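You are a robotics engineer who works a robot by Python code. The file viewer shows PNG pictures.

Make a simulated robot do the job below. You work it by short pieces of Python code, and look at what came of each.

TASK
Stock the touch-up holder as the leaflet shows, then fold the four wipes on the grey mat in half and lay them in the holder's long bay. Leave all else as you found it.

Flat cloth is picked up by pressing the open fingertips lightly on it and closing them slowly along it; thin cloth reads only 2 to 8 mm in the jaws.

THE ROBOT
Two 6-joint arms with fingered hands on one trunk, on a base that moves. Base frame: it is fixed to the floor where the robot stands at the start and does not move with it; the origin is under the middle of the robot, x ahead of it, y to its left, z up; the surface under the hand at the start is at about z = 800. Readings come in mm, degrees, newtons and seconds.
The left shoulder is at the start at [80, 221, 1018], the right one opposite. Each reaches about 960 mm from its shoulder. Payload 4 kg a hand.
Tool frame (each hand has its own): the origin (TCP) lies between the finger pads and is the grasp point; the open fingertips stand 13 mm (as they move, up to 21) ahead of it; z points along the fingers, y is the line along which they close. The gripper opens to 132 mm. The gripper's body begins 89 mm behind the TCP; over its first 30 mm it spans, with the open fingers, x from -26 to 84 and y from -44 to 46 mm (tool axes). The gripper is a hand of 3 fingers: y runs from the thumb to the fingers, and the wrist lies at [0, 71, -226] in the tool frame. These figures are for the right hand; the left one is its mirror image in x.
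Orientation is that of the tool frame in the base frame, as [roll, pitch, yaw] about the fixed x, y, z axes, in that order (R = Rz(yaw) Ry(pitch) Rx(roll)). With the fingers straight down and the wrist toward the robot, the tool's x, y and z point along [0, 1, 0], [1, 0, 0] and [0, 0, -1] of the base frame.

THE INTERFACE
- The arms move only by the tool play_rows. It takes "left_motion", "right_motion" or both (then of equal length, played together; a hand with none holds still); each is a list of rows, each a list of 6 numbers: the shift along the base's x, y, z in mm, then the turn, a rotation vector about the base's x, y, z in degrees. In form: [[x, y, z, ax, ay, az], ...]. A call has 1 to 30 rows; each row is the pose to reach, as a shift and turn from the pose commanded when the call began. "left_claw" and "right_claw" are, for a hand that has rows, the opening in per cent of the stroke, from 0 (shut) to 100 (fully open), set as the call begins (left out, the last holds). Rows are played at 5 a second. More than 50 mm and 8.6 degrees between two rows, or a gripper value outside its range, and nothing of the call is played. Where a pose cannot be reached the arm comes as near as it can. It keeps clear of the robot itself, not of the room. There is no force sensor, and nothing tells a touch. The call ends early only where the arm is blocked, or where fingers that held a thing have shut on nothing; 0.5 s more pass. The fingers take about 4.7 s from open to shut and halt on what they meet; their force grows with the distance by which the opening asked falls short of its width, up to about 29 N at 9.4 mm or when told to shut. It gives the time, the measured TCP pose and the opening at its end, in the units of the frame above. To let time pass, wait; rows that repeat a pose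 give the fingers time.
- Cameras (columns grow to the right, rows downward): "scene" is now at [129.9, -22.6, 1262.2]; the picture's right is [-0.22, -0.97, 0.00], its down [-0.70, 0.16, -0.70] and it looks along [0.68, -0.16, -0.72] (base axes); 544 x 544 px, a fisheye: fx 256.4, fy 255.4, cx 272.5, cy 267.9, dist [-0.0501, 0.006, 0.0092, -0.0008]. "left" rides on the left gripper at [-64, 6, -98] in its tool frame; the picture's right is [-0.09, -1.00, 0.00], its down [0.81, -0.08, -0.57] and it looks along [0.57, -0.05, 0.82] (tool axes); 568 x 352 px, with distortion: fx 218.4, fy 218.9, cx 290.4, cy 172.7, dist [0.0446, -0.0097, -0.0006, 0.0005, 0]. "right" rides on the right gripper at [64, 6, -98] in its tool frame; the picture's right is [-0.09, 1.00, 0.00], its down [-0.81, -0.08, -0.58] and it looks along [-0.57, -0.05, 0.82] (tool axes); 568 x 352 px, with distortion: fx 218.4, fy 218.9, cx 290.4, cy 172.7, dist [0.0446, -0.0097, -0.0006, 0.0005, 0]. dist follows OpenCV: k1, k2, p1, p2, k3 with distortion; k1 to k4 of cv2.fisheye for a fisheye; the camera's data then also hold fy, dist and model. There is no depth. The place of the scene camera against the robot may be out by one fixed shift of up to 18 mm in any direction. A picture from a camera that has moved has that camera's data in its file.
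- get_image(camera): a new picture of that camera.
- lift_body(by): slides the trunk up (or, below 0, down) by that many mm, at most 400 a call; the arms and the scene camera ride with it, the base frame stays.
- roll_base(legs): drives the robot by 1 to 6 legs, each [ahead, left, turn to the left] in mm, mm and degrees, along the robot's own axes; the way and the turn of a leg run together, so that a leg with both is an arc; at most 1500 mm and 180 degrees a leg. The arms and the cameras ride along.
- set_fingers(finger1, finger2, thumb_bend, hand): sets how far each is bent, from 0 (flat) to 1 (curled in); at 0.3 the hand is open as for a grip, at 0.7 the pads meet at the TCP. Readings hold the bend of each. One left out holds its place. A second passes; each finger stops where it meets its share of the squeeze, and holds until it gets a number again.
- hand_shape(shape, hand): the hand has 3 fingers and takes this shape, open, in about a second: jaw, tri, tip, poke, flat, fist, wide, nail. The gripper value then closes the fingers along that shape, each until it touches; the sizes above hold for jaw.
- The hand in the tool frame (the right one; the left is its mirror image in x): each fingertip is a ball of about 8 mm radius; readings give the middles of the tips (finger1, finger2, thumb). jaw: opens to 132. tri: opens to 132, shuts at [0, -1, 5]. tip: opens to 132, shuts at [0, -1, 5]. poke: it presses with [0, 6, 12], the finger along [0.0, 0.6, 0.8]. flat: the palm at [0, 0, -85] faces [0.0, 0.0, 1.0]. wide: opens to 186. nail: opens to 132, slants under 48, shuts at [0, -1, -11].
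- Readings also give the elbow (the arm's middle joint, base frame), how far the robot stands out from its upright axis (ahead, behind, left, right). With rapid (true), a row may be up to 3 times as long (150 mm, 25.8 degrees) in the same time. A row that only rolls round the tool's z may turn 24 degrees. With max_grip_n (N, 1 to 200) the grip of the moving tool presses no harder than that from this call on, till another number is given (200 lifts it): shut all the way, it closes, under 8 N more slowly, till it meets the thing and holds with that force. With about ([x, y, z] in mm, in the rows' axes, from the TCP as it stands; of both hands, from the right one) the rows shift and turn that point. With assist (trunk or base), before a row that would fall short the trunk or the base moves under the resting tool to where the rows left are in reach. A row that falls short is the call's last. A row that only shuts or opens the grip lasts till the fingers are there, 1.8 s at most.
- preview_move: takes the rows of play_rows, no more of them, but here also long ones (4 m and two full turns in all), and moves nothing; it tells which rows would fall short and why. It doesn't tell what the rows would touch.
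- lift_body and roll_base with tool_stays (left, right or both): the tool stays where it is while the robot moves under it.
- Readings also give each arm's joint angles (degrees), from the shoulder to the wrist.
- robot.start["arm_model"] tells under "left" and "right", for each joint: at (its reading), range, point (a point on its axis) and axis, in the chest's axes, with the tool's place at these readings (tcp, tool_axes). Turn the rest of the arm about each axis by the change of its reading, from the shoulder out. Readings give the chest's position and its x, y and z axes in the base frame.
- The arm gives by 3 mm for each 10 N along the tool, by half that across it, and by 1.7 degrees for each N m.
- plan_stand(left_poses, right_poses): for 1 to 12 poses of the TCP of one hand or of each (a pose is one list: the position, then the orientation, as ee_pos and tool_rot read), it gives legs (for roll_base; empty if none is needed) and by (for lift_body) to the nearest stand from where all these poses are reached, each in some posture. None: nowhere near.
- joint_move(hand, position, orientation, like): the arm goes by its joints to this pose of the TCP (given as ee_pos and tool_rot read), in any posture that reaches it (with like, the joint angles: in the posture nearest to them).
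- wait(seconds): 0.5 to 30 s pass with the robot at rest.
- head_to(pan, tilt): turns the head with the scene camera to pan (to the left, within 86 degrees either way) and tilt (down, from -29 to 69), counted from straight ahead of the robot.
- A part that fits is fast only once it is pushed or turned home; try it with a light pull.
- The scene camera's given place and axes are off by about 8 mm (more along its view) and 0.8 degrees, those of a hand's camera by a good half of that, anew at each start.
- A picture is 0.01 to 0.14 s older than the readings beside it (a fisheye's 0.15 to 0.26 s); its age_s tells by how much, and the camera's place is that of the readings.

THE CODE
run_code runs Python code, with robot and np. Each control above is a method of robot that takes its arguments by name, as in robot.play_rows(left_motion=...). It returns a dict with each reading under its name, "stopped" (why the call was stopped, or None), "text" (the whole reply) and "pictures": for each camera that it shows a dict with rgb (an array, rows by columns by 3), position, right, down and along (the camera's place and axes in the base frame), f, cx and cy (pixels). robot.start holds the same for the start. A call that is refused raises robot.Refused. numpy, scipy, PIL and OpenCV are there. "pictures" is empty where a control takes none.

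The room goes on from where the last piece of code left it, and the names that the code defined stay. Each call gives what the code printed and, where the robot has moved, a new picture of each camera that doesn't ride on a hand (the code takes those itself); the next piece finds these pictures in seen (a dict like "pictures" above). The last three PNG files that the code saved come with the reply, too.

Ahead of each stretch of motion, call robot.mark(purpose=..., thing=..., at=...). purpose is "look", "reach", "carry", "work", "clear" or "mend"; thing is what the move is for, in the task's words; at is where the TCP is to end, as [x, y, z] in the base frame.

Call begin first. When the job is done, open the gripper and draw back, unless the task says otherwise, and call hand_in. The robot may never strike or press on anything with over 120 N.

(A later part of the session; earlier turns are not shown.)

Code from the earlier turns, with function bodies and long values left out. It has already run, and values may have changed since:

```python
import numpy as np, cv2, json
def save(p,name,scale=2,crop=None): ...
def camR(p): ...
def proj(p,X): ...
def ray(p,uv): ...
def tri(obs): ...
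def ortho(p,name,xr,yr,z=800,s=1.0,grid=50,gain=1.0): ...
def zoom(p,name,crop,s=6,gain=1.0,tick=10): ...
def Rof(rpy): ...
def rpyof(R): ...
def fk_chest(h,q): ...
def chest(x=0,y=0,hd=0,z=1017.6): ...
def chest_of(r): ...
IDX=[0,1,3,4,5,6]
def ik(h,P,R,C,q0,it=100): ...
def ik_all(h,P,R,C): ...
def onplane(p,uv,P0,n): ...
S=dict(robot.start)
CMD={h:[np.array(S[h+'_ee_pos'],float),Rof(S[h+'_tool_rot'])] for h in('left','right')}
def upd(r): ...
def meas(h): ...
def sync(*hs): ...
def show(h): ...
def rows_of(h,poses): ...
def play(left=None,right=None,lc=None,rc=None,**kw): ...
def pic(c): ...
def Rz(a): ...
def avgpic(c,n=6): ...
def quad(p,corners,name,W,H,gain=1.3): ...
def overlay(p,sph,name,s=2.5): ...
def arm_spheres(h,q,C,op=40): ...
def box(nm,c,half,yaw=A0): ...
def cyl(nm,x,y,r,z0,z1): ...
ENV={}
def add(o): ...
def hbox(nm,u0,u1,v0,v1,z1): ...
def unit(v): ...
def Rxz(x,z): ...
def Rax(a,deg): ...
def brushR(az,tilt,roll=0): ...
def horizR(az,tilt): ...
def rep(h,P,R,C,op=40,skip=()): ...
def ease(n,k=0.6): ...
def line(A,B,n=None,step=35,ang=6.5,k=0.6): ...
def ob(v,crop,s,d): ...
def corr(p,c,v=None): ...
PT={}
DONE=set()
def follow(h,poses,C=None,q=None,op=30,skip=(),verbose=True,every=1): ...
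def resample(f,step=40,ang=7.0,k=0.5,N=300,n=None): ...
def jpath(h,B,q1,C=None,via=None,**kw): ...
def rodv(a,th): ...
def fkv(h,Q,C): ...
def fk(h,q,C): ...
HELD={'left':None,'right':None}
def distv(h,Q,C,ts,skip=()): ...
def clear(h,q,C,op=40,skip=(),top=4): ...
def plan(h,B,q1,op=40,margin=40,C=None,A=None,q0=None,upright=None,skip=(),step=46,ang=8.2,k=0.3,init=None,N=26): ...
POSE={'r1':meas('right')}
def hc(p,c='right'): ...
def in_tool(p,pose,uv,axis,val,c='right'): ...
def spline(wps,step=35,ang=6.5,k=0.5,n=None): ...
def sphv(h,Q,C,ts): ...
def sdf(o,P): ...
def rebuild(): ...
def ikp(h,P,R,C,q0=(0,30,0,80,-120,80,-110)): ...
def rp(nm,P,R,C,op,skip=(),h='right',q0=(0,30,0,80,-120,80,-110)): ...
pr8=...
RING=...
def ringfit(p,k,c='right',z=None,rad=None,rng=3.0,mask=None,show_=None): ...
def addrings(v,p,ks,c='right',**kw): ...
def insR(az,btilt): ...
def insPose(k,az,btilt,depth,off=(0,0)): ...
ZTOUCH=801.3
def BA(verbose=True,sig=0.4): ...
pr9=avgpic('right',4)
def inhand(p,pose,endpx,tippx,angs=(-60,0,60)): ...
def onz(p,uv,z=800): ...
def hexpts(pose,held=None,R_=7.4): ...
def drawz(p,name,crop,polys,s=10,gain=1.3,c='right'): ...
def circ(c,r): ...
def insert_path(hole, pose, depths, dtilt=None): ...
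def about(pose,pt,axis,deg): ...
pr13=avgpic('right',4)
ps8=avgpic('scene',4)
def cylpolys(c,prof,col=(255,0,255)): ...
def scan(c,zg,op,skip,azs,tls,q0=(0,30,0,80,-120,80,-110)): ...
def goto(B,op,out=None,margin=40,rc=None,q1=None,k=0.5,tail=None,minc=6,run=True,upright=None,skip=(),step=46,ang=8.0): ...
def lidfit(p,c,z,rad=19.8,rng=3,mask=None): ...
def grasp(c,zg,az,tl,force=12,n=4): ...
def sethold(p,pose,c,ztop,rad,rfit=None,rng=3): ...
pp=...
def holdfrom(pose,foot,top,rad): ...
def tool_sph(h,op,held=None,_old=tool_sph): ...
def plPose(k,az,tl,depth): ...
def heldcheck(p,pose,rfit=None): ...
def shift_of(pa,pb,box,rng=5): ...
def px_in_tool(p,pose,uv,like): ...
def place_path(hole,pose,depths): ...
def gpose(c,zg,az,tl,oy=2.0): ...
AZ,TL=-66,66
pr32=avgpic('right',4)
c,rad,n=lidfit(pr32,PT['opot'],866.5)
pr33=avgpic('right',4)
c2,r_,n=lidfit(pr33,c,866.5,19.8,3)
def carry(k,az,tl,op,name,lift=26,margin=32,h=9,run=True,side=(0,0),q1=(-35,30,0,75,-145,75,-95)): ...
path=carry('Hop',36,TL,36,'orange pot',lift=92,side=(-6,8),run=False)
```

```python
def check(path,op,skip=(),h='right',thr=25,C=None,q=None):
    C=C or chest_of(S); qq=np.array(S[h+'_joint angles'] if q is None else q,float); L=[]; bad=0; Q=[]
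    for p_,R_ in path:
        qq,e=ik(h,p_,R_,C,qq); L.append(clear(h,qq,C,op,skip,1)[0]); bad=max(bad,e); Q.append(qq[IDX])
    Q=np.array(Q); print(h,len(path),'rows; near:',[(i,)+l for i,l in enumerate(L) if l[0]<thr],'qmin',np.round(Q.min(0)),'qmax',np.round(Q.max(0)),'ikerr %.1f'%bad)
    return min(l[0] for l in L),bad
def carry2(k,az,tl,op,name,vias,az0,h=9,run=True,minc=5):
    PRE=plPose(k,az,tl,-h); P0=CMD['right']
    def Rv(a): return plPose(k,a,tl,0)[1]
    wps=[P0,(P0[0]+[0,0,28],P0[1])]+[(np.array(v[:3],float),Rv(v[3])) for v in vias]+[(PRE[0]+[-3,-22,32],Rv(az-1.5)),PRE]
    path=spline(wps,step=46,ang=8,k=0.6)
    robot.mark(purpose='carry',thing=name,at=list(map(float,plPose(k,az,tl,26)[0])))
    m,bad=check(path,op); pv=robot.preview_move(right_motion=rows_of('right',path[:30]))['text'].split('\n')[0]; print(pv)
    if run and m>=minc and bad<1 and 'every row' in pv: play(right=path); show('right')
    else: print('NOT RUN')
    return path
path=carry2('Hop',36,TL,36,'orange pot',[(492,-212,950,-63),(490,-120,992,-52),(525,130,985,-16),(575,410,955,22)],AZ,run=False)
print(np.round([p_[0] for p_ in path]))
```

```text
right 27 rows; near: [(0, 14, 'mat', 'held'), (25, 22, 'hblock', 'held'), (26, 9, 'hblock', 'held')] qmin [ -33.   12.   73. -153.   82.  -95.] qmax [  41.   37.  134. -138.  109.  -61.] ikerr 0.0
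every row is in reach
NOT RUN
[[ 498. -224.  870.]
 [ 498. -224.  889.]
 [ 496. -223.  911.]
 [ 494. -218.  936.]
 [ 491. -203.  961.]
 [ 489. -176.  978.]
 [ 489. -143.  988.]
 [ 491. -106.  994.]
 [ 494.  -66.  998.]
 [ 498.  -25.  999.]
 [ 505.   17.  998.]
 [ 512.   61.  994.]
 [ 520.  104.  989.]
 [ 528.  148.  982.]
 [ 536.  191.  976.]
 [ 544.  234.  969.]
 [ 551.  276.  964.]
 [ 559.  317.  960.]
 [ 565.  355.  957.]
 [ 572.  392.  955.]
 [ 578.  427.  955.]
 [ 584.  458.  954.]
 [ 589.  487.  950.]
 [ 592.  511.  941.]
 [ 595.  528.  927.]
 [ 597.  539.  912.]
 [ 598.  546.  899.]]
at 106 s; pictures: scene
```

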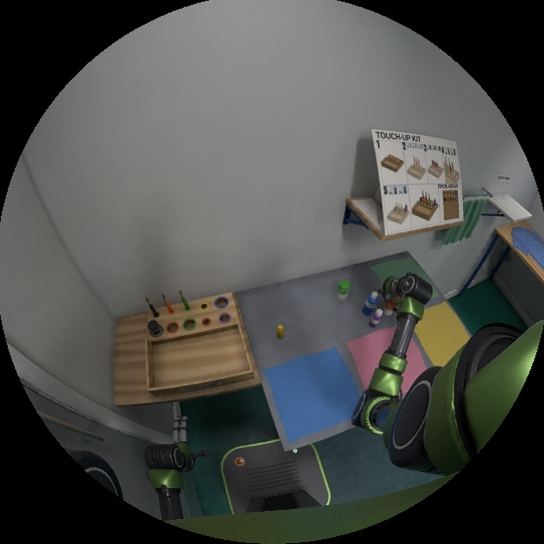

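```python
play(right=path); show('right'); print(S['right_fingertips'])
def preplace(p_grasp,pose_grasp,k,ztop,rfit,rings,lever,box=(258,112,345,208)):
    global pp,ppose
    pp=avgpic('right',4); ppose=meas('right'); a,b,rad=HELD['right']
    # the top's outline in the new picture, measured as if the hand still stood at the grasp
    fake=dict(p_grasp); fake['rgb']=pp['rgb']; top0=pose_grasp[0]+pose_grasp[1]@b
    t1,r1,n1=lidfit(fake,top0,ztop,rfit,2.0); t0,r0,n0=lidfit(p_grasp,top0,ztop,rfit,2.0)
    dtop=(t1-t0)@pose_grasp[1]; f=shift_of(p_grasp,pp,(355,120,410,150))[0]; t=shift_of(p_grasp,pp,(205,150,250,205))[0]
    tr=np.array([0,(f[0]+t[0])/2*0.53,0]); print('top shift (tool)',np.round(dtop,2).tolist(),'r',round(r0,1),round(r1,1),n0,n1,'fingers',f,t)
    offs=[]
    for kk in rings:
        try:
            X,rr,n=ringfit(pp,kk,rng=2.2); print(' ',kk,X-PT[k if False else kk],round(rr,1),n)
            if n>=25 and abs(rr-RING[kk][1])<.5: offs.append(X-PT[kk])
        except Exception as e: pass
    drawz(pp,'z1.png',(60,0,568,330),[(circ(PT[kk],RING[kk][1]),(255,0,255)) for kk in rings+[k]]+[(circ(ppose[0]+ppose[1]@(b+dtop),rfit),(0,255,255))],s=3,gain=1.3)
    return a+tr-(dtop-tr)*lever,b+dtop,np.mean(offs,0) if offs else np.zeros(3)
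a1,b1,off=preplace(pr33,POSE['r33'],'Hop',866.5,19.8,['Hkb','Hob','Hgb','Hr','Hy','Hgp'],50/15.5); print(HELD['right'],a1,b1,off)
```

```text
right t 113.0 pos [597.4 546.2 899.4] rot [-179.9, -23.7, 35.9] open 34.6 | err [-0.2 -0.2  0.5] [-0.2 -0.1 -0.1] q [-33.0, 36.7, 0.0, 73.7, -138.6, 89.3, -94.4] chest [-8.1, 339.0, 1300.5]
[[12.0, 25.3, 5.2], [-11.3, 25.1, 5.2], [0.5, -24.2, 2.9]]
top shift (tool) [-0.08, 0.1, -0.04] r 19.9 20.0 90 86 fingers [-0.2  0. ] [0.2 0.4]
  Hkb [0.6 0.1 0. ] 13.6 54
  Hob [ 0.9 -0.2  0. ] 13.6 47
  Hgb [ 1.  -0.5  0. ] 13.6 53
  Hr [0.2 1.4 0. ] 18.8 22
  Hy [ 0.7 -0.9  0. ] 17.7 50
  Hgp [ 0.6 -0.2  0. ] 26.7 14
(array([-20.7,   1.8,  50.1]), array([ 5.6,  1.5, -9.6]), 19.8) [-20.5   1.5  50.2] [ 5.5  1.6 -9.6] [ 0.8 -0.4  0. ]
at 113 s; pictures: scene, z1.png
```

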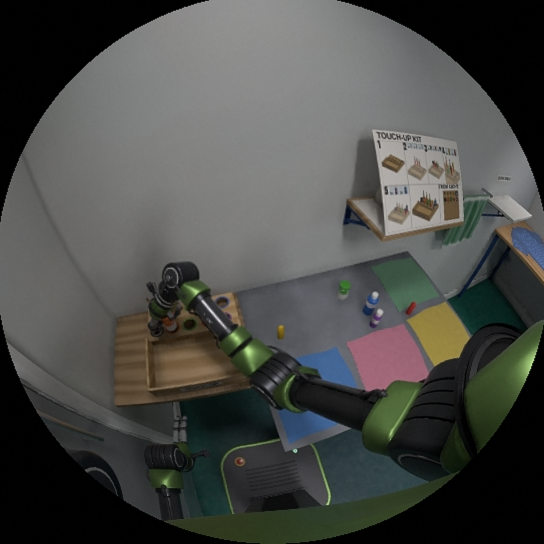

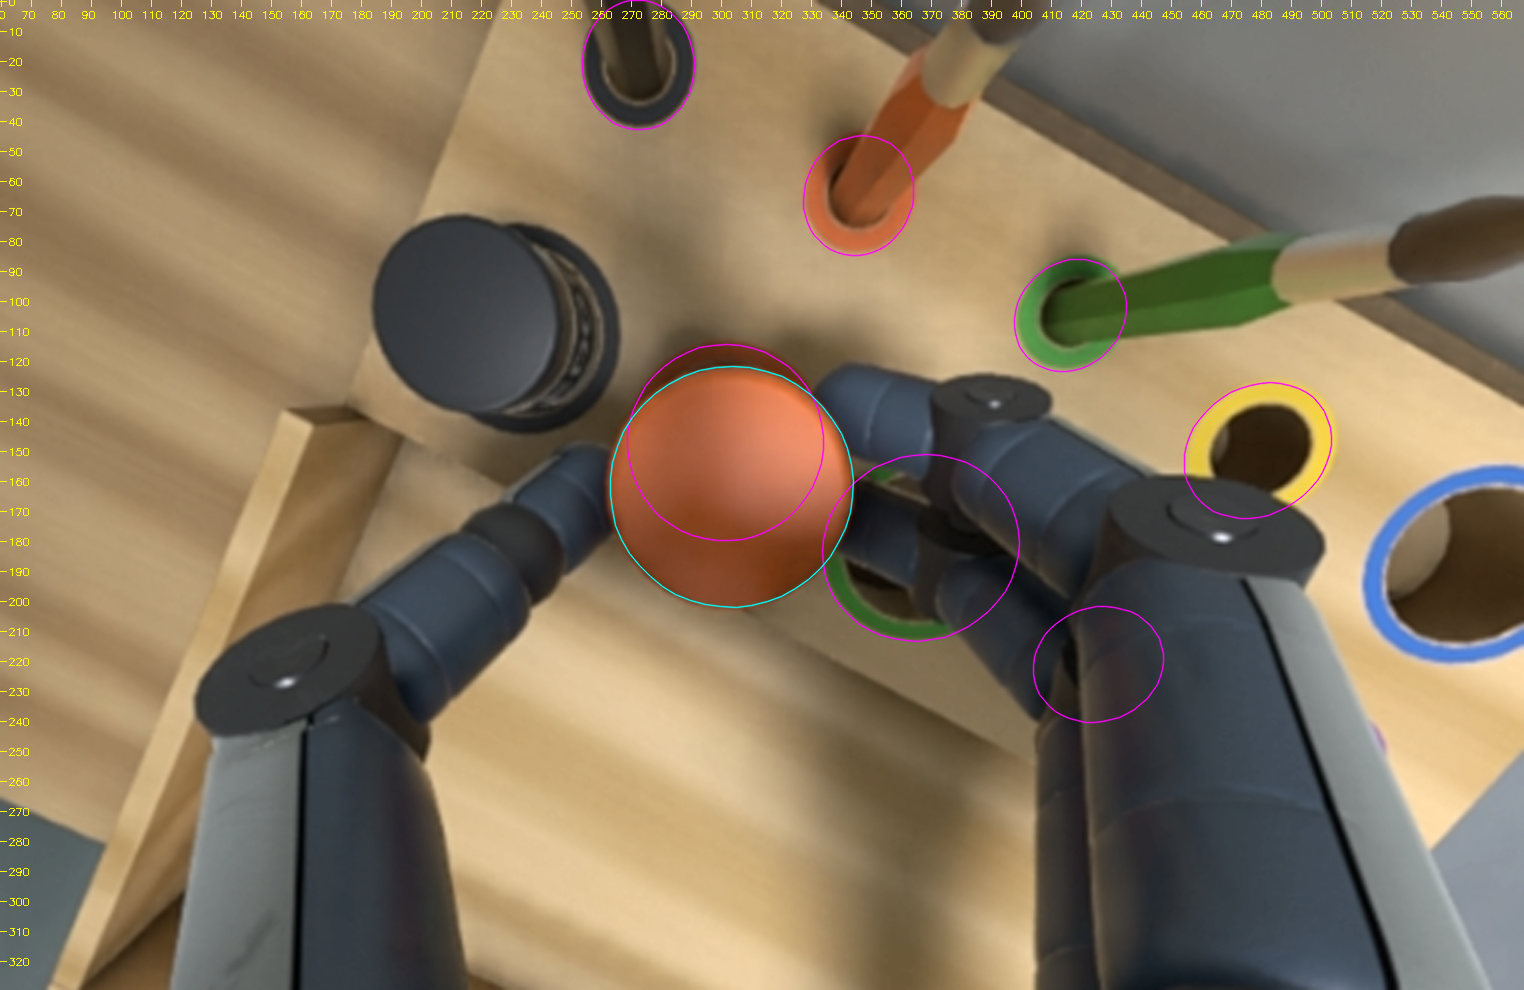

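```python
def seat(hole,name,rc,box=(258,112,345,208),depth=25.5):
    global pa,pb
    ip=place_path(hole,ppose,[-5,-1.5,2,5]); e0=ppose[0][2]-CMD['right'][0][2]
    r=play(right=ip); show('right'); pa=avgpic('right',3); sh=shift_of(pp,pa,box); ez=meas('right')[0][2]-CMD['right'][0][2]-e0
    print('entered? shift',sh,'give %.1f'%ez)
    if r['stopped'] or np.abs(sh[0]).max()>1.3 or ez>1.3: print('CHECK'); zoom(pa,'z1.png',(150,20,450,260),4,1.4,10); return False
    P0=CMD['right']; D=depth-5; ip=[(P0[0]-[0,0,d],P0[1]) for d in(D*.3,D*.67,D*.92,D)]
    r=play(right=ip); show('right'); ez=meas('right')[0][2]-CMD['right'][0][2]-e0
    if r['stopped'] or ez>2.2: print('CHECK2',ez); return False
    robot.mark(purpose='clear',thing=name,at=list(map(float,ip[-1][0])))
    r=play(right=[ip[-1]],rc=rc); show('right'); pb=avgpic('right',3); HELD['right']=None
    return True
HELD['right']=(a1,b1,19.8); hole=PT['Hop']+[0.4,-0.1,0]
if seat(hole,'orange pot',37):
    print(lidfit(pb,hole,875,19.8,2.5)); drawz(pb,'z1.png',(150,20,450,260),cylpolys(hole,[(19.8,875)]),s=4,gain=1.4)
```

```text
foot-hole [-0.5  0.1  9.5] lean [-0.1 -0.3]
right t 114.2 pos [598.2 546.  885.2] rot [179.8, -23.3, 36.0] open 34.6 | err [-0.1 -0.5  0.8] [-0.3 -0.  -0.1] q [-33.1, 36.6, 0.0, 71.7, -139.0, 88.1, -95.5] chest [-8.0, 339.0, 1300.5]
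entered? shift (array([0., 0.]), 0.69) give 0.3
right t 115.3 pos [598.4 546.4 864.8] rot [179.8, -23.3, 36.0] open 34.2 | err [ 0.1 -0.1  0.9] [-0.3 -0.  -0.1] q [-33.1, 36.0, 0.0, 69.3, -138.9, 85.8, -97.5] chest [-8.1, 339.0, 1300.5]
right t 116.4 pos [598.3 546.4 865.1] rot [179.8, -23.3, 36.0] open 48.6 | err [ 0.  -0.1  1.2] [-0.3 -0.  -0.1] q [-33.1, 36.0, 0.0, 69.4, -138.9, 85.9, -97.5] chest [-8.1, 339.0, 1300.5]
(array([599.9, 546.6, 875. ]), np.float64(19.76924252845213), 84)
at 116 s; pictures: scene, z1.png
```

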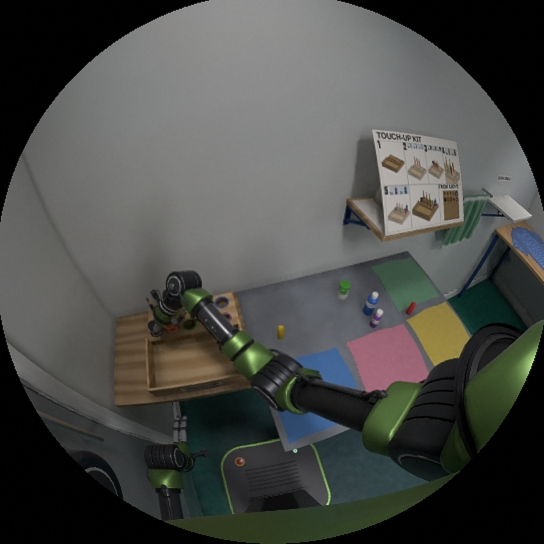

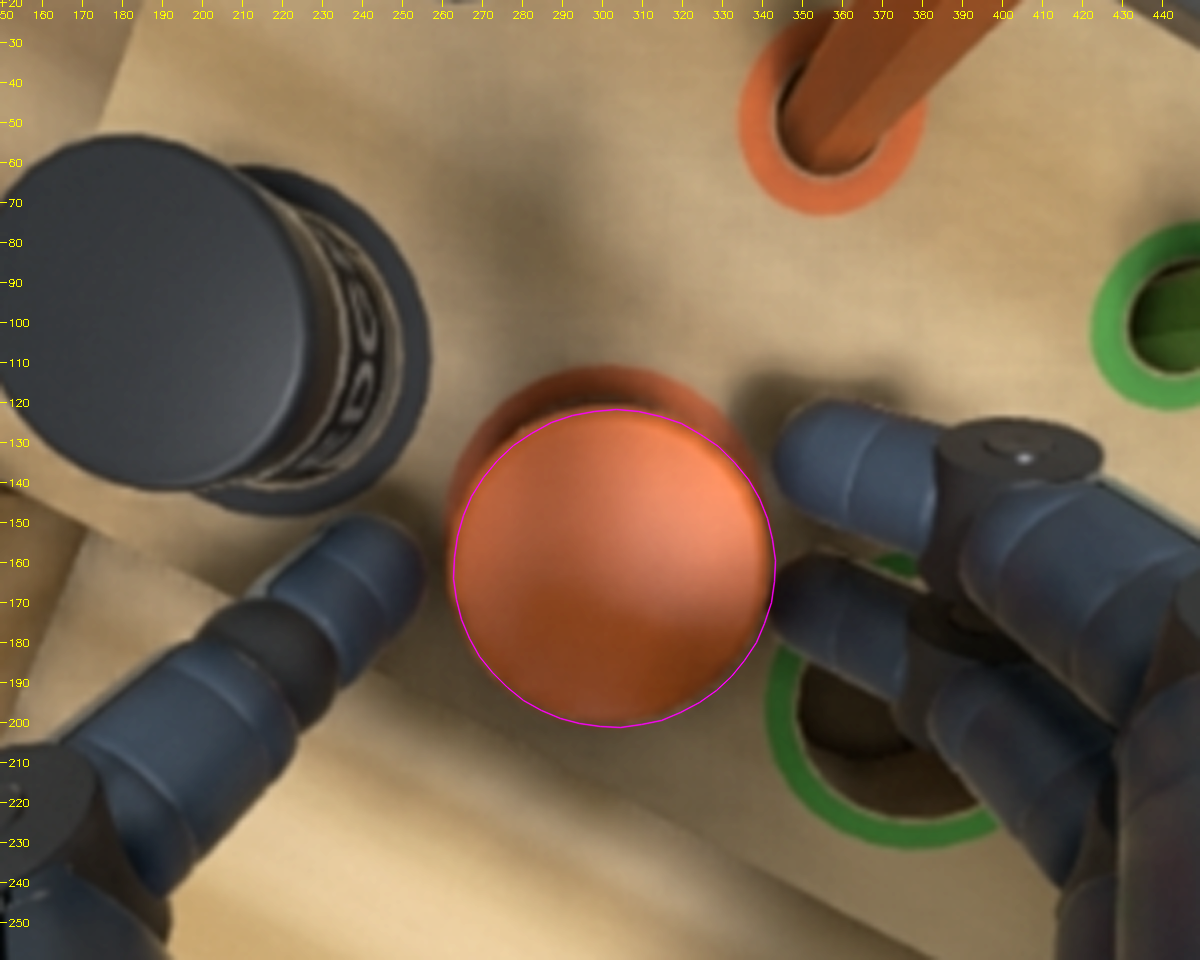

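```python
add(cyl('opot_in',*PT['Hop'][:2],20,836,875))
C=chest_of(S); scan(PT['gpot'],851,52,('gpot',),(-30,-15,0),(60,))
def retreat(d=28,up=20):
    P0=CMD['right']; zt=P0[1][:,2]; return [(P0[0]-zt*d*.36+[0,0,up*.3],P0[1]),(P0[0]-zt*d+[0,0,up],P0[1])]
def reach(c,zg,az,tl,op,name,vias,rc,back=30,run=True,minc=6):
    GP=gpose(c,zg,az,tl); PG=(GP[0]-GP[1][:,2]*back+[0,0,5],horizR(az,tl-2)); P0=CMD['right']; o=retreat()[-1]
    wps=[P0,o]+[(np.array(v[:3],float),horizR(v[3],v[4])) for v in vias]+[(PG[0]-GP[1][:,2]*14+[-4,30,14],horizR(az+4,tl-3)),PG]
    path=spline(wps,step=46,ang=8,k=0.55)
    robot.mark(purpose='reach',thing=name,at=list(map(float,GP[0])))
    C=chest_of(S); q=follow('right',path[:2],op=op,verbose=False)[0]; check(path[:2],op); m,bad=check(path[2:],op,q=q)
    pv=robot.preview_move(right_motion=rows_of('right',path[:30]))['text'].split('\n')[0]; print(pv)
    if run and m>=minc and bad<1 and 'every row' in pv: play(right=path,rc=rc); show('right')
    else: print('NOT RUN')
    return path
AZ,TL=-15,60
path=reach(PT['gpot'],851,AZ,TL,52,'green pot',[(582,430,935,26,63),(590,200,935,5,60)],39)
pr34=avgpic('right',4); POSE['r34']=meas('right')
c,rad,n=lidfit(pr34,PT['gpot'],866.5); print(c,rad,n,PT['gpot'])
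drawz(pr34,'z1.png',(100,20,500,300),cylpolys(c,[(19.8,866.5),(19.8,801.3)]),s=3,gain=1.4)
```

```text
-30 60 [  25.   15.   99. -142.   82.  -91.] e0 [(29, 'bbot2', 'f2'), (35, 'mat', 'f2')]
   -15 60 [  29.   18.   94. -134.   93. -104.] e0 [(28, 'bbot2', 'f2'), (35, 'bbot', 'f2')]
   0 60 [  31.   22.   88. -130.  104. -117.] e0 [(26, 'shelf', 'wrist'), (33, 'bbot2', 'f2')]
right 2 rows; near: [(0, 5, 'opot_in', 'f2'), (1, 16, 'opot_in', 'f2')] qmin [ -33.   36.   72. -139.   88.  -96.] qmax [ -33.   36.   76. -139.   91.  -94.] ikerr 0.0
right 18 rows; near: [(16, 19, 'gpot', 'f2'), (17, 14, 'gpot', 'f2')] qmin [ -32.   13.   82. -139.   94. -102.] qmax [  29.   35.  117. -131.  103.  -86.] ikerr 0.0
every row is in reach
right t 121.7 pos [604.8 -73.8 886.9] rot [179.9, -31.8, -15.1] open 51.8 | err [ 0.5 -0.4  1. ] [-0.   0.2 -0.2] q [29.1, 16.3, 0.0, 101.9, -133.5, 95.8, -101.5] chest [-8.6, 337.1, 1300.5]
[619.7 -80.1 866.5] 19.779160970881104 74 [620.4 -79.8 866.3]
at 122 s; pictures: scene, z1.png
```

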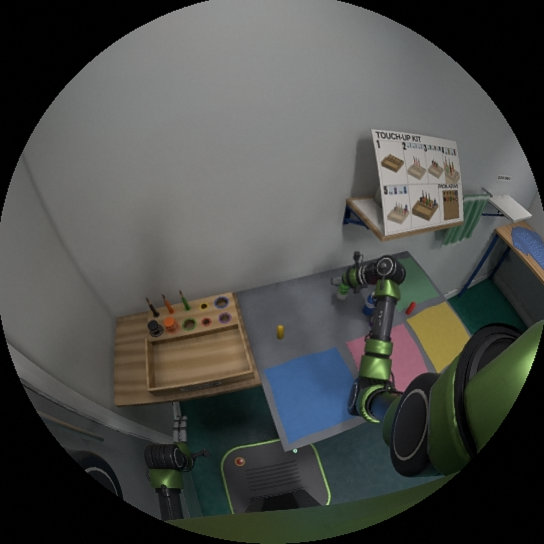

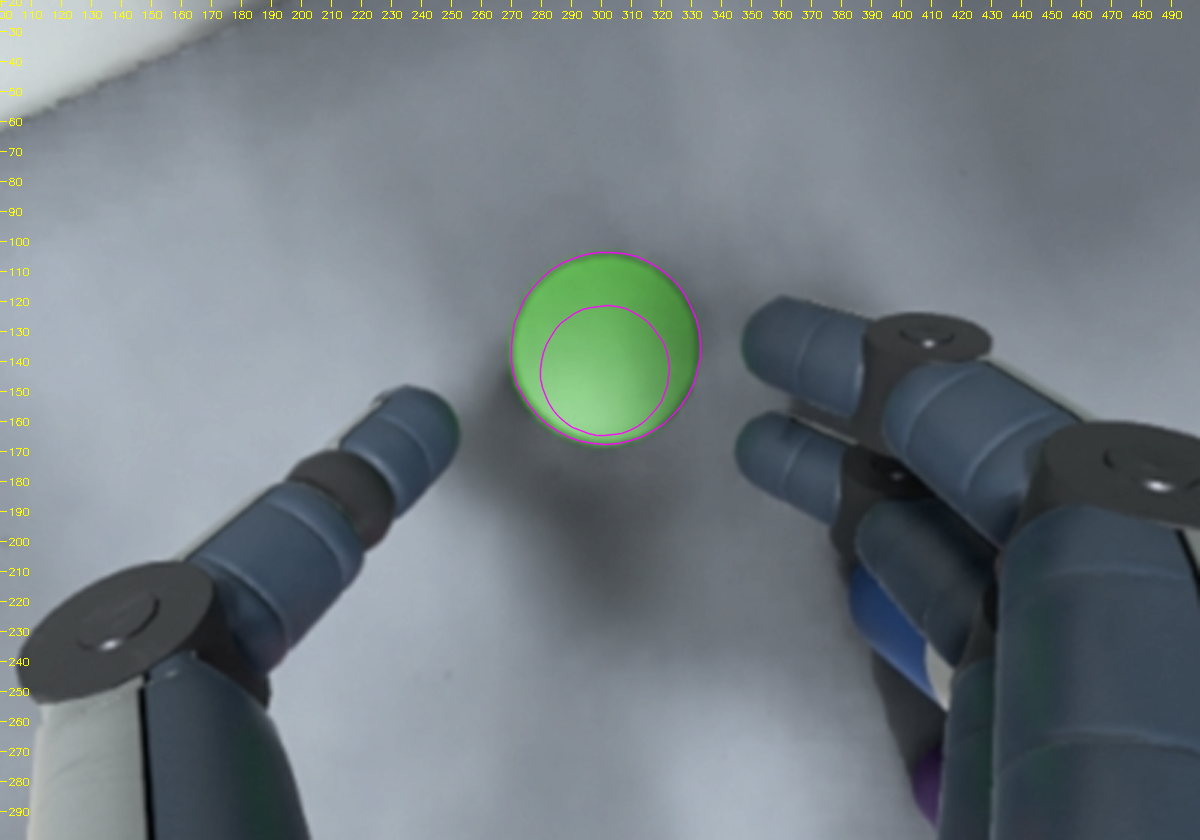

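```python
GP=grasp(c,851,AZ,TL)
pr35=avgpic('right',4); POSE['r35']=meas('right')
c2,r_,n=lidfit(pr35,c,866.5,19.8,3); print(c2,r_,n,c2-c)
drawz(pr35,'z2.png',(220,95,400,215),cylpolys(c2,[(19.8,866.5)]),s=5,gain=1.4)
if 31<S['right_opening']<38 and np.linalg.norm(c2-c)<2.2:
    holdfrom(POSE['r35'],c+0.5*(c2-c),c2,19.8); del ENV['gpot']; DONE.add('gpot')
    path=carry2('Hgp',36,TL,36,'green pot',[(606,-10,915,-8),(592,170,935,8),(590,350,945,26)],AZ)
    a1,b1,off=preplace(pr35,POSE['r35'],'Hgp',866.5,19.8,['Hob','Hgb','Hr','Hy','Hb','Hp'],50/15.5); print(HELD['right'],a1,b1,off)
```

```text
right t 124.5 pos [617.9 -77.5 854.4] rot [180.0, -30.0, -15.2] open 35.6 | err [ 0.3 -0.2  0.3] [-0.   0.  -0.2] q [28.6, 17.6, 0.0, 94.9, -134.3, 92.9, -104.1] chest [-8.4, 337.0, 1300.5]
[[12.6, 23.7, 5.3], [-11.7, 24.8, 5.4], [0.2, -24.8, 3.3]]
[619.2 -78.6 866.5] 19.86088195752967 71 [-0.5  1.5  0. ]
(array([-24.9,   1.4,  47. ]), array([ 7.4,  0.8, -9.7]), 19.8)
right 19 rows; near: [(0, 15, 'mat', 'held'), (17, 23, 'hblock', 'held'), (18, 9, 'hblock', 'held')] qmin [ -27.   15.   85. -135.   91. -103.] qmax [  29.   29.  114. -131.  104.  -91.] ikerr 0.0
every row is in reach
right t 129.5 pos [601.6 483.5 898.5] rot [-179.8, -29.6, 35.8] open 35.3 | err [ 0.7 -0.5  0.7] [-0.3 -0.2 -0.1] q [-27.1, 28.7, 0.0, 85.5, -135.8, 91.4, -99.6] chest [-8.2, 338.7, 1300.5]
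top shift (tool) [-0.04, -0.04, -0.02] r 19.9 19.9 71 73 fingers [0. 0.] [ 0.4 -0.2]
  Hob [0.9 0.1 0. ] 13.6 58
  Hgb [ 1.  -0.2  0. ] 13.6 52
  Hr [1.4 1.5 0. ] 16.5 15
  Hy [ 0.7 -0.5  0. ] 17.7 50
  Hb [ 1.2 -1.1  0. ] 26.9 49
  Hp [ 0.1 -1.3  0. ] 21.9 25
(array([-24.9,   1.4,  47. ]), array([ 7.4,  0.8, -9.7]), 19.8) [-24.8   2.   47. ] [ 7.3  0.7 -9.7] [ 0.8 -0.6  0. ]
at 129 s; pictures: scene, z2.png, z1.png
```

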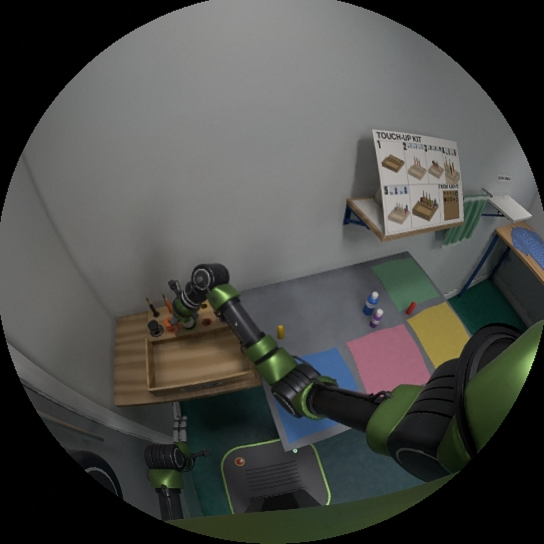

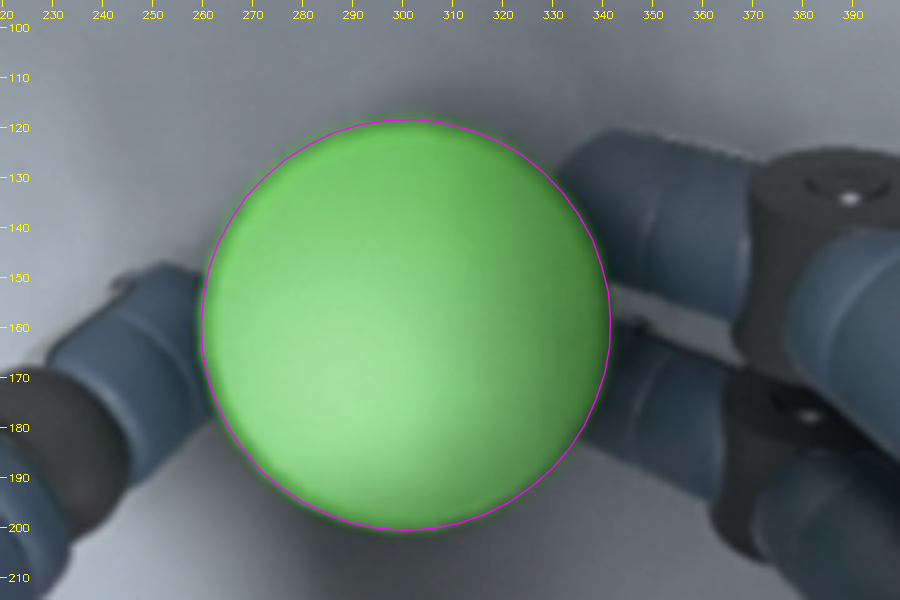

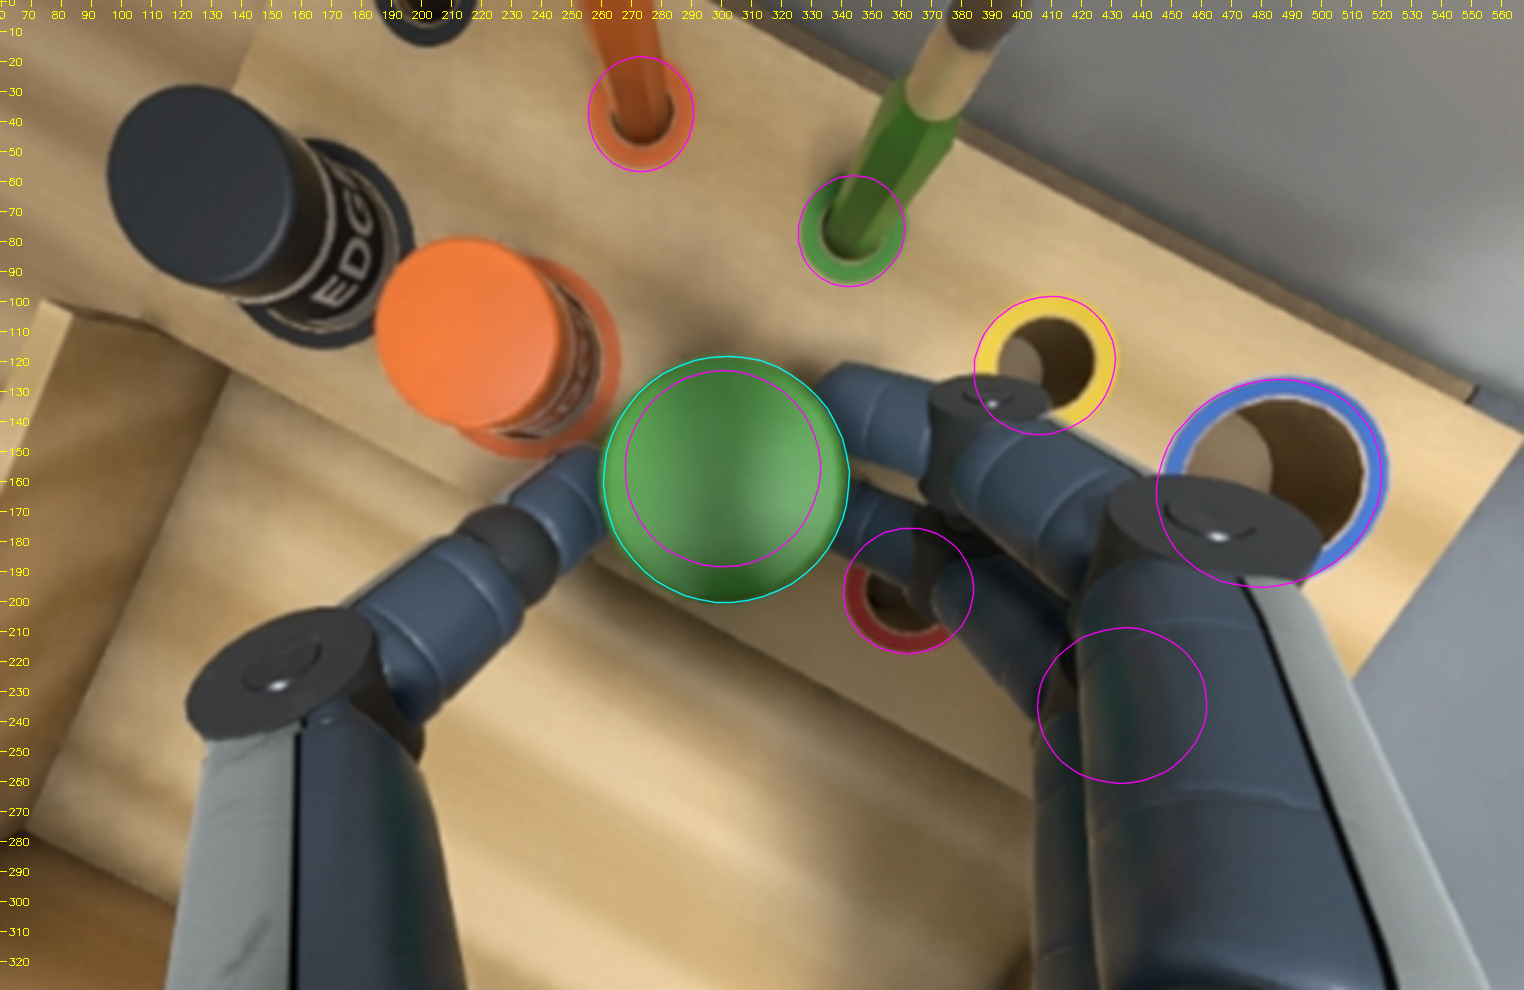

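```python
HELD['right']=((a1+HELD['right'][0])/2,b1,19.8); hole=PT['Hgp']+[0.45,-0.1,0]; pgp=pp
if seat(hole,'green pot',37):
    print(lidfit(pb,hole,875,19.8,2.5)); drawz(pb,'z1.png',(150,20,450,260),cylpolys(hole,[(19.8,875)]),s=4,gain=1.4)
    add(cyl('gpot_in',*PT['Hgp'][:2],20,836,875))
for k,r0 in(('Hy',12),('Hb',21.3)): print(k,ringfit(pgp,k,rad=r0,rng=1.5))
print('Hr',ringfit(pr9,'Hr',rad=12,rng=1.5),'Hp',ringfit(pr8,'Hp',rad=16.3,rng=1.5))
# crayons from the pictures so far
zoom(pr32,'z2.png',(340,0,440,90),10,1.2,10)
zoom(pr13,'z3.png',(20,270,120,352),10,1.6,10)
```

```text
foot-hole [ 0.7 -0.9  9.7] lean [-0.5  0.5]
right t 130.6 pos [601.  483.9 884.3] rot [-179.0, -29.6, 35.4] open 35.3 | err [ 0.4 -0.5  1.2] [-0.3 -0.3 -0.1] q [-26.9, 28.0, 0.0, 84.0, -135.1, 89.9, -101.0] chest [-8.2, 338.6, 1300.5]
entered? shift (array([-0.2,  0.2]), 0.67) give 0.5
right t 131.7 pos [600.9 483.7 863.6] rot [-179.0, -29.6, 35.4] open 35.3 | err [ 0.3 -0.7  1. ] [-0.3 -0.3 -0.1] q [-26.9, 27.1, 0.0, 81.8, -135.1, 87.7, -103.2] chest [-8.2, 338.7, 1300.5]
right t 132.8 pos [600.8 483.6 863.8] rot [-179.0, -29.6, 35.4] open 48.2 | err [ 0.2 -0.8  1.2] [-0.3 -0.3 -0.1] q [-26.9, 27.1, 0.0, 81.9, -135.1, 87.7, -103.1] chest [-8.2, 338.6, 1300.5]
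(array([603.5, 485.3, 875. ]), np.float64(19.9116792499843), 76)
Hy (array([669.7, 426.1, 835.7]), np.float64(12.089896600572729), 52)
Hb (array([673.3, 360.7, 835.7]), np.float64(21.22204598933871), 46)
Hr (array([601.1, 422.9, 835.7]), np.float64(11.665132919435354), 67) Hp (array([604.9, 358.4, 835.7]), np.float64(15.924343535505677), 72)
at 133 s; pictures: scene, z1.png, z2.png, z3.png
```

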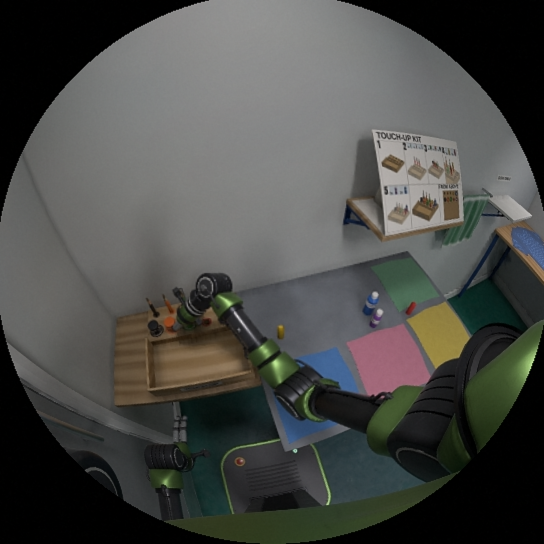

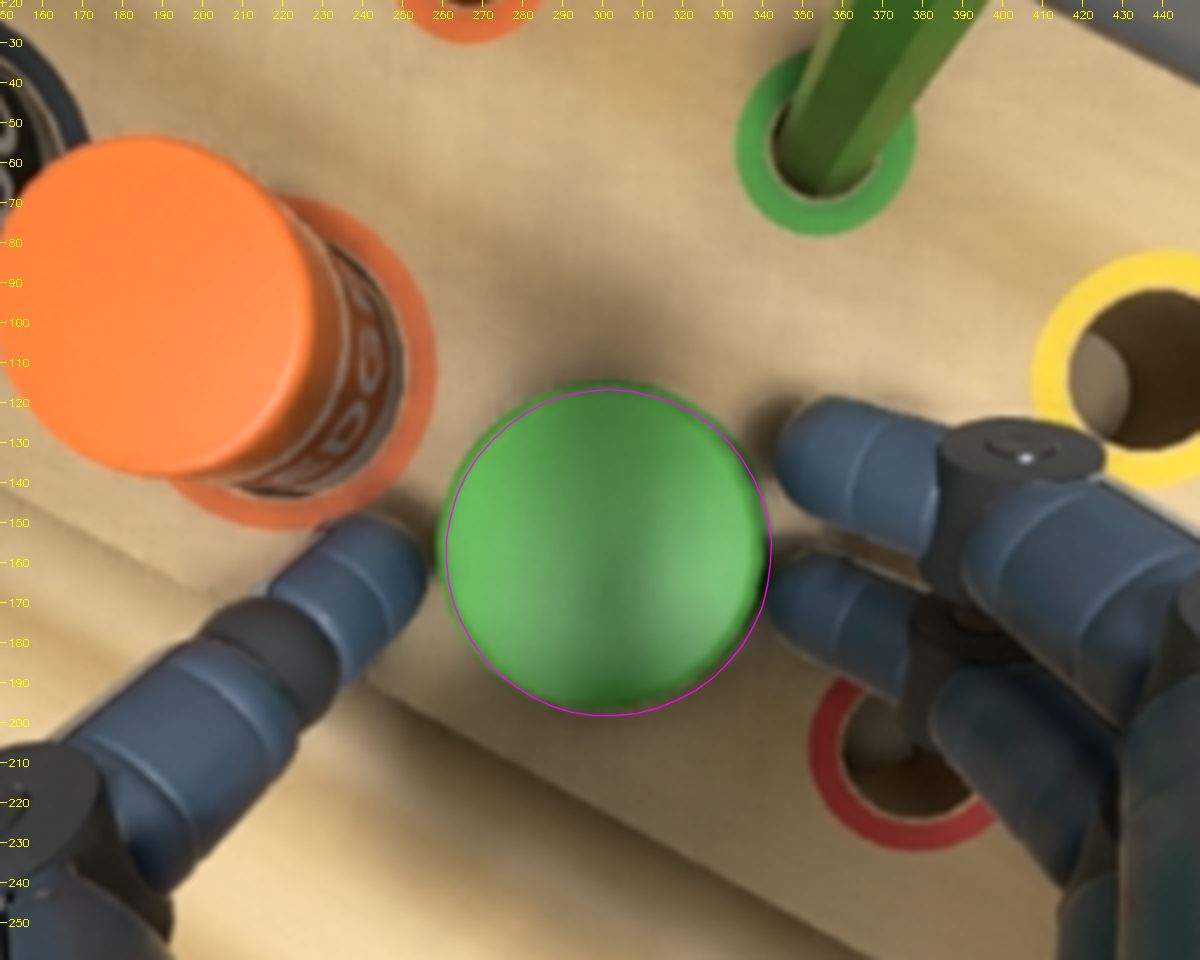

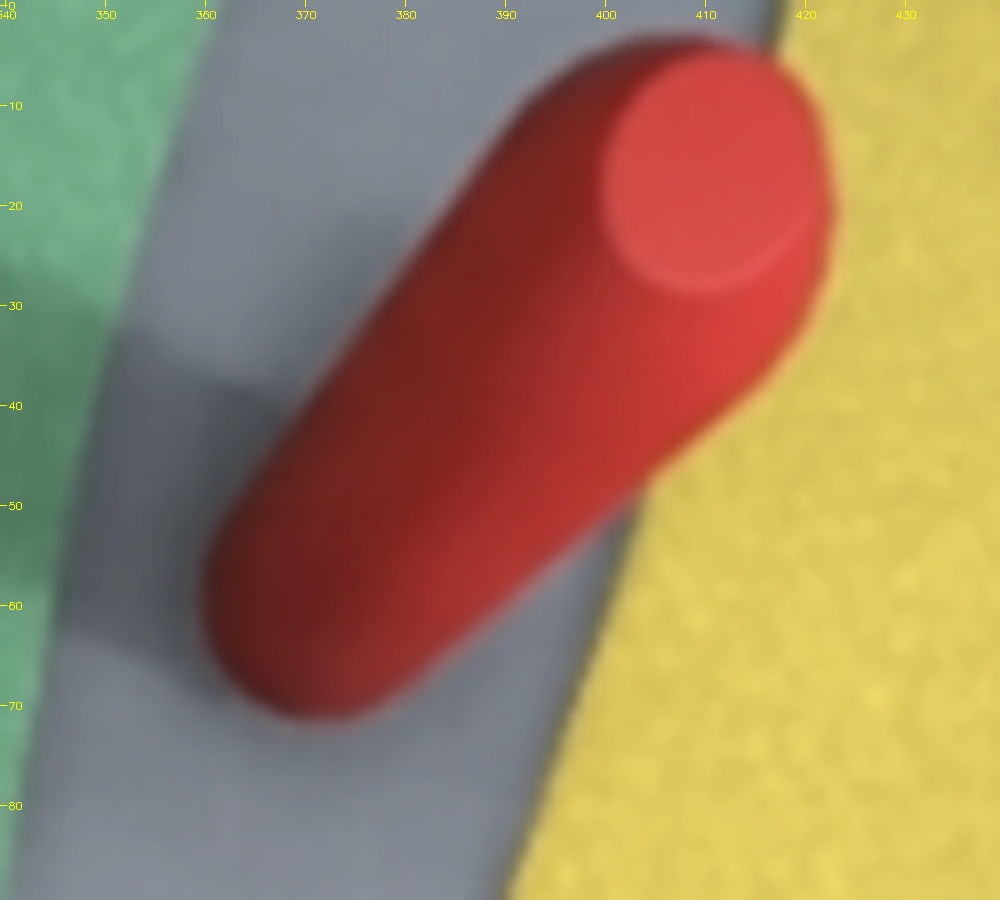

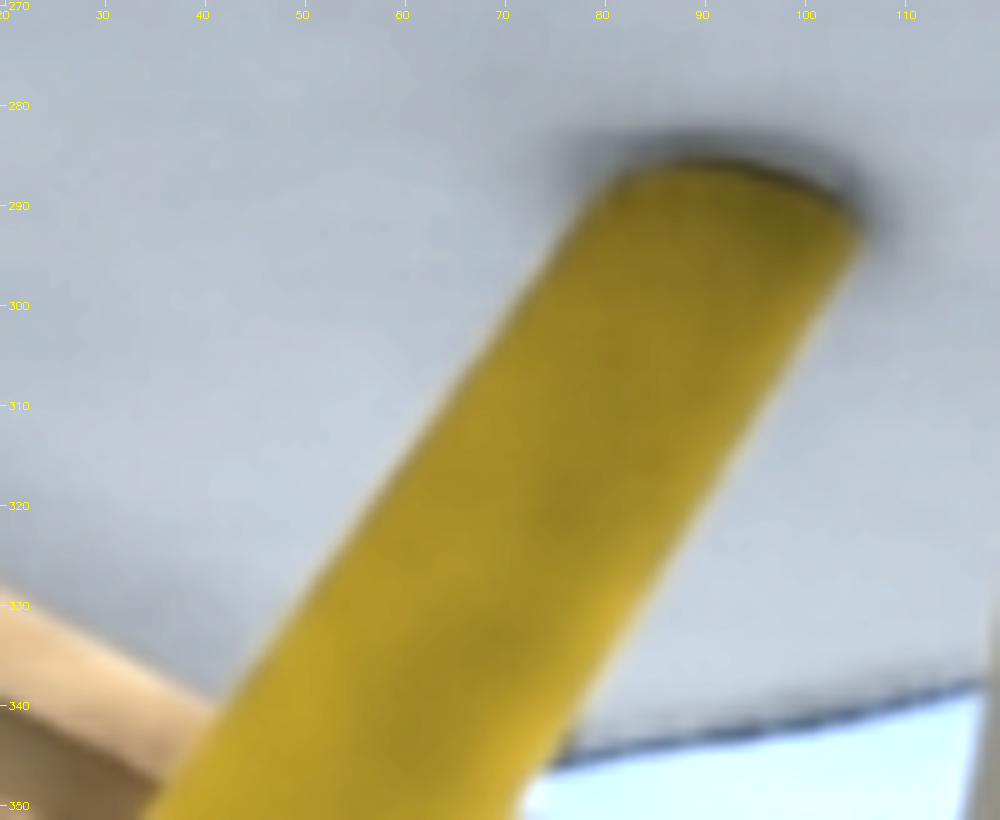

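```python
q=hc(pr32); b_=onz(q,[[372,59.3]],ZTOUCH)[0]; print('base',b_, np.linalg.norm(onz(q,[[359.6,59.5]],ZTOUCH)[0]-b_))
for z in(864,868,872): t_=onz(q,[[410.5,16.5]],z)[0]; print(z,t_,np.linalg.norm(onz(q,[[399.7,17.5]],z)[0]-t_))
PT['rcr']=np.array([b_[0],b_[1],868])
drawz(pr32,'z2.png',(340,0,440,90),cylpolys(b_,[(10.2,801.3),(10.2,856),(6.5,868)],(0,255,255)),s=10,gain=1.2)
q=hc(pr13); print(onz(q,[[80.5,287.5],[106,293],[93,290.5]],ZTOUCH))
print(onz(hc(ps8,'scene'),[[280,335.5]],801.3),onz(hc(ps8,'scene'),[[280.2,325.8]],868))
C=chest_of(S)
print('Hy');scan(PT['Hy'],856,30,(),(-10,5,20,35),(45,55,65))
print('Hr');scan(PT['Hr'],856,30,('ycr',),(5,20,35),(45,55))
```

```text
base [ 461.6 -307.9  801.3] 10.416827243475973
864 [ 461.3 -309.6  864. ] 5.924363933699621
868 [ 462.3 -307.2  868. ] 5.7581452122875065
872 [ 463.3 -304.9  872. ] 5.591926490875339
[[520.1 195.1 801.3]
 [506.4 179.6 801.3]
 [513.  187.9 801.3]]
[[513.2 189.9 801.3]] [[511.4 190.7 868. ]]
Hy
   -10 45 [ -33.   20.   86. -164.   49.  -67.] e35 [(-2, 'hblock', 'f2'), (1, 'gbrush', 'thumb')]
   5 45 [ -27.   19.   87. -152.   56.  -90.] e0 [(3, 'hblock', 'f2'), (8, 'gpot_in', 'thumb')]
   20 45 [ -22.   21.   85. -137.   67. -108.] e0 [(3, 'hblock', 'f2'), (8, 'gpot_in', 'thumb')]
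   35 45 [ -18.   24.   79. -128.   79. -123.] e0 [(3, 'hblock', 'f2'), (14, 'gpot_in', 'thumb')]
   -10 55 [ -30.   25.   83. -164.   58.  -65.] e8 [(2, 'gbrush', 'thumb'), (4, 'hblock', 'f2')]
   5 55 [ -26.   24.   83. -151.   65.  -84.] e0 [(5, 'hblock', 'f2'), (12, 'gbrush', 'thumb')]
   20 55 [ -22.   26.   81. -139.   75. -101.] e0 [(5, 'hblock', 'f2'), (13, 'gpot_in', 'thumb')]
   35 55 [ -19.   30.   75. -132.   86. -115.] e0 [(5, 'hblock', 'f2'), (15, 'gpot_in', 'thumb')]
   -10 65 [ -28.   30.   78. -160.   66.  -63.] e0 [(-1, 'gbrush', 'thumb'), (6, 'hblock', 'f2')]
   5 65 [ -25.   30.   77. -149.   74.  -79.] e0 [(6, 'hblock', 'f2'), (10, 'gbrush', 'thumb')]
   20 65 [ -22.   33.   74. -140.   82.  -94.] e0 [(6, 'hblock', 'f2'), (18, 'gpot_in', 'thumb')]
   35 65 [ -20.   36.   67. -135.   92. -108.] e0 [(6, 'hblock', 'f2'), (17, 'gpot_in', 'thumb')]
Hr
   5 45 [ -31.   10.  100. -156.   57.  -84.] e0 [(2, 'gpot_in', 'thumb'), (3, 'hblock', 'f2')]
   20 45 [ -25.   11.   99. -140.   68. -103.] e0 [(3, 'hblock', 'f2'), (10, 'gpot_in', 'thumb')]
   35 45 [ -20.   14.   94. -129.   81. -118.] e0 [(3, 'hblock', 'f2'), (15, 'gpot_in', 'thumb')]
   5 55 [ -29.   15.   97. -154.   68.  -79.] e0 [(0, 'gpot_in', 'thumb'), (5, 'hblock', 'f2')]
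   20 55 [ -25.   16.   96. -142.   77.  -95.] e0 [(5, 'hblock', 'f2'), (10, 'gpot_in', 'thumb')]
   35 55 [ -21.   20.   91. -133.   88. -109.] e0 [(5, 'hblock', 'f2'), (15, 'gpot_in', 'thumb')]
at 133 s; pictures: z2.png
```

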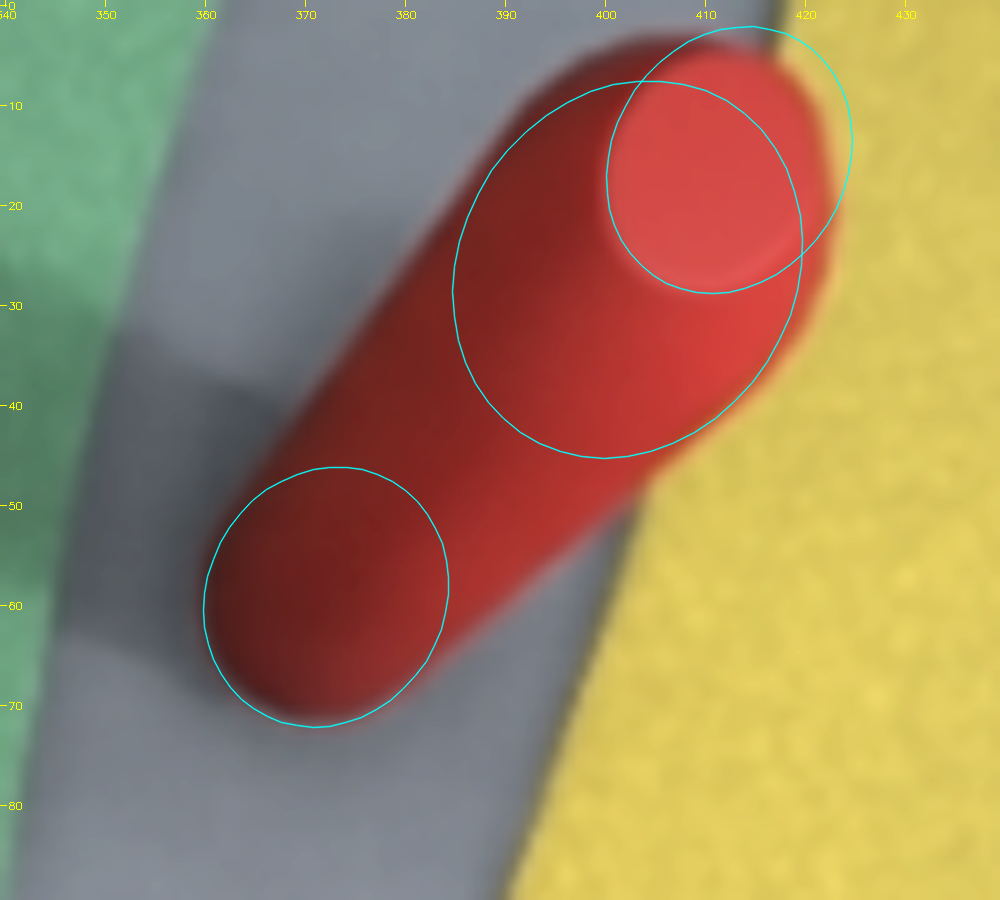

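```python
PT['ycr']=np.array([512.8,189,866.5]); PT['rcr'][2]=866.5; add(cyl('ycr',*PT['ycr'][:2],10.5,801,866.5)); add(cyl('rcr',*PT['rcr'][:2],10.5,801,866.5))
def gpose(c,zg,az,tl,oy=1.2):
    R=horizR(az,tl); return np.array([c[0],c[1],zg])-R[:,2]*4.5-R[:,1]*oy,R
AZ,TL=18,45
GP=gpose(PT['ycr'],847,AZ,TL); PG=(GP[0]-GP[1][:,2]*34+[0,0,6],horizR(AZ,TL))
o=retreat(); P0=CMD['right']
path=spline([P0,o[1],(np.array([545,400,925.]),horizR(30,55)),(np.array([490,250,905.]),horizR(21,47)),PG],step=44,ang=8,k=0.6)
robot.mark(purpose='reach',thing='yellow crayon',at=list(map(float,GP[0])))
m,bad=check(path,40)
if m>=4 and bad<1:
    play(right=path[:2]); 
    play(right=path[2:],rc=25) if False else None
```

```text
right 12 rows; near: [(0, 0, 'gpot_in', 'f1'), (1, 11, 'gpot_in', 'f2'), (9, 11, 'ycr', 'f2'), (10, 12, 'ycr', 'f2'), (11, 19, 'ycr', 'f1')] qmin [ -27.  -11.   84. -135.   90. -119.] qmax [  10.   28.  129. -124.   95.  -95.] ikerr 0.0
at 133 s; pictures: none, as the robot has not moved
```

```python
PG=(GP[0]-GP[1][:,2]*34+[0,0,8],horizR(AZ,TL))
path=spline([P0,o[1],(np.array([545,400,928.]),horizR(30,55)),(np.array([485,245,918.]),horizR(21,47)),PG],step=44,ang=8,k=0.6)
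m,bad=check(path,48)
if m>=3 and bad<1:
    play(right=path); show('right')
    pr36=avgpic('right',4); POSE['r36']=meas('right')
    c,rad,n=lidfit(pr36,PT['ycr'],866.5,5.8,2.5); print(c,rad,n)
    drawz(pr36,'z1.png',(220,60,400,220),cylpolys(c,[(5.8,866.5),(10.4,860),(10.4,801.3)]),s=7,gain=1.3)
```

```text
right 12 rows; near: [(0, 4, 'gpot_in', 'f1'), (1, 14, 'gpot_in', 'f2'), (9, 20, 'ycr', 'f2'), (10, 18, 'ycr', 'f2'), (11, 23, 'ycr', 'f1')] qmin [ -27.  -11.   84. -135.   90. -119.] qmax [  10.   28.  131. -124.   95.  -95.] ikerr 0.0
right t 136.4 pos [486.7 181.5 883.3] rot [179.9, -44.8, 17.8] open 48.2 | err [ 0.2 -0.2  1.1] [-0.1  0.2 -0.3] q [9.6, -10.5, 0.0, 127.1, -124.8, 94.7, -118.4] chest [-9.4, 337.7, 1300.5]
[510.7 190.6 866.5] 6.656343137325058 62
at 136 s; pictures: scene, z1.png
```

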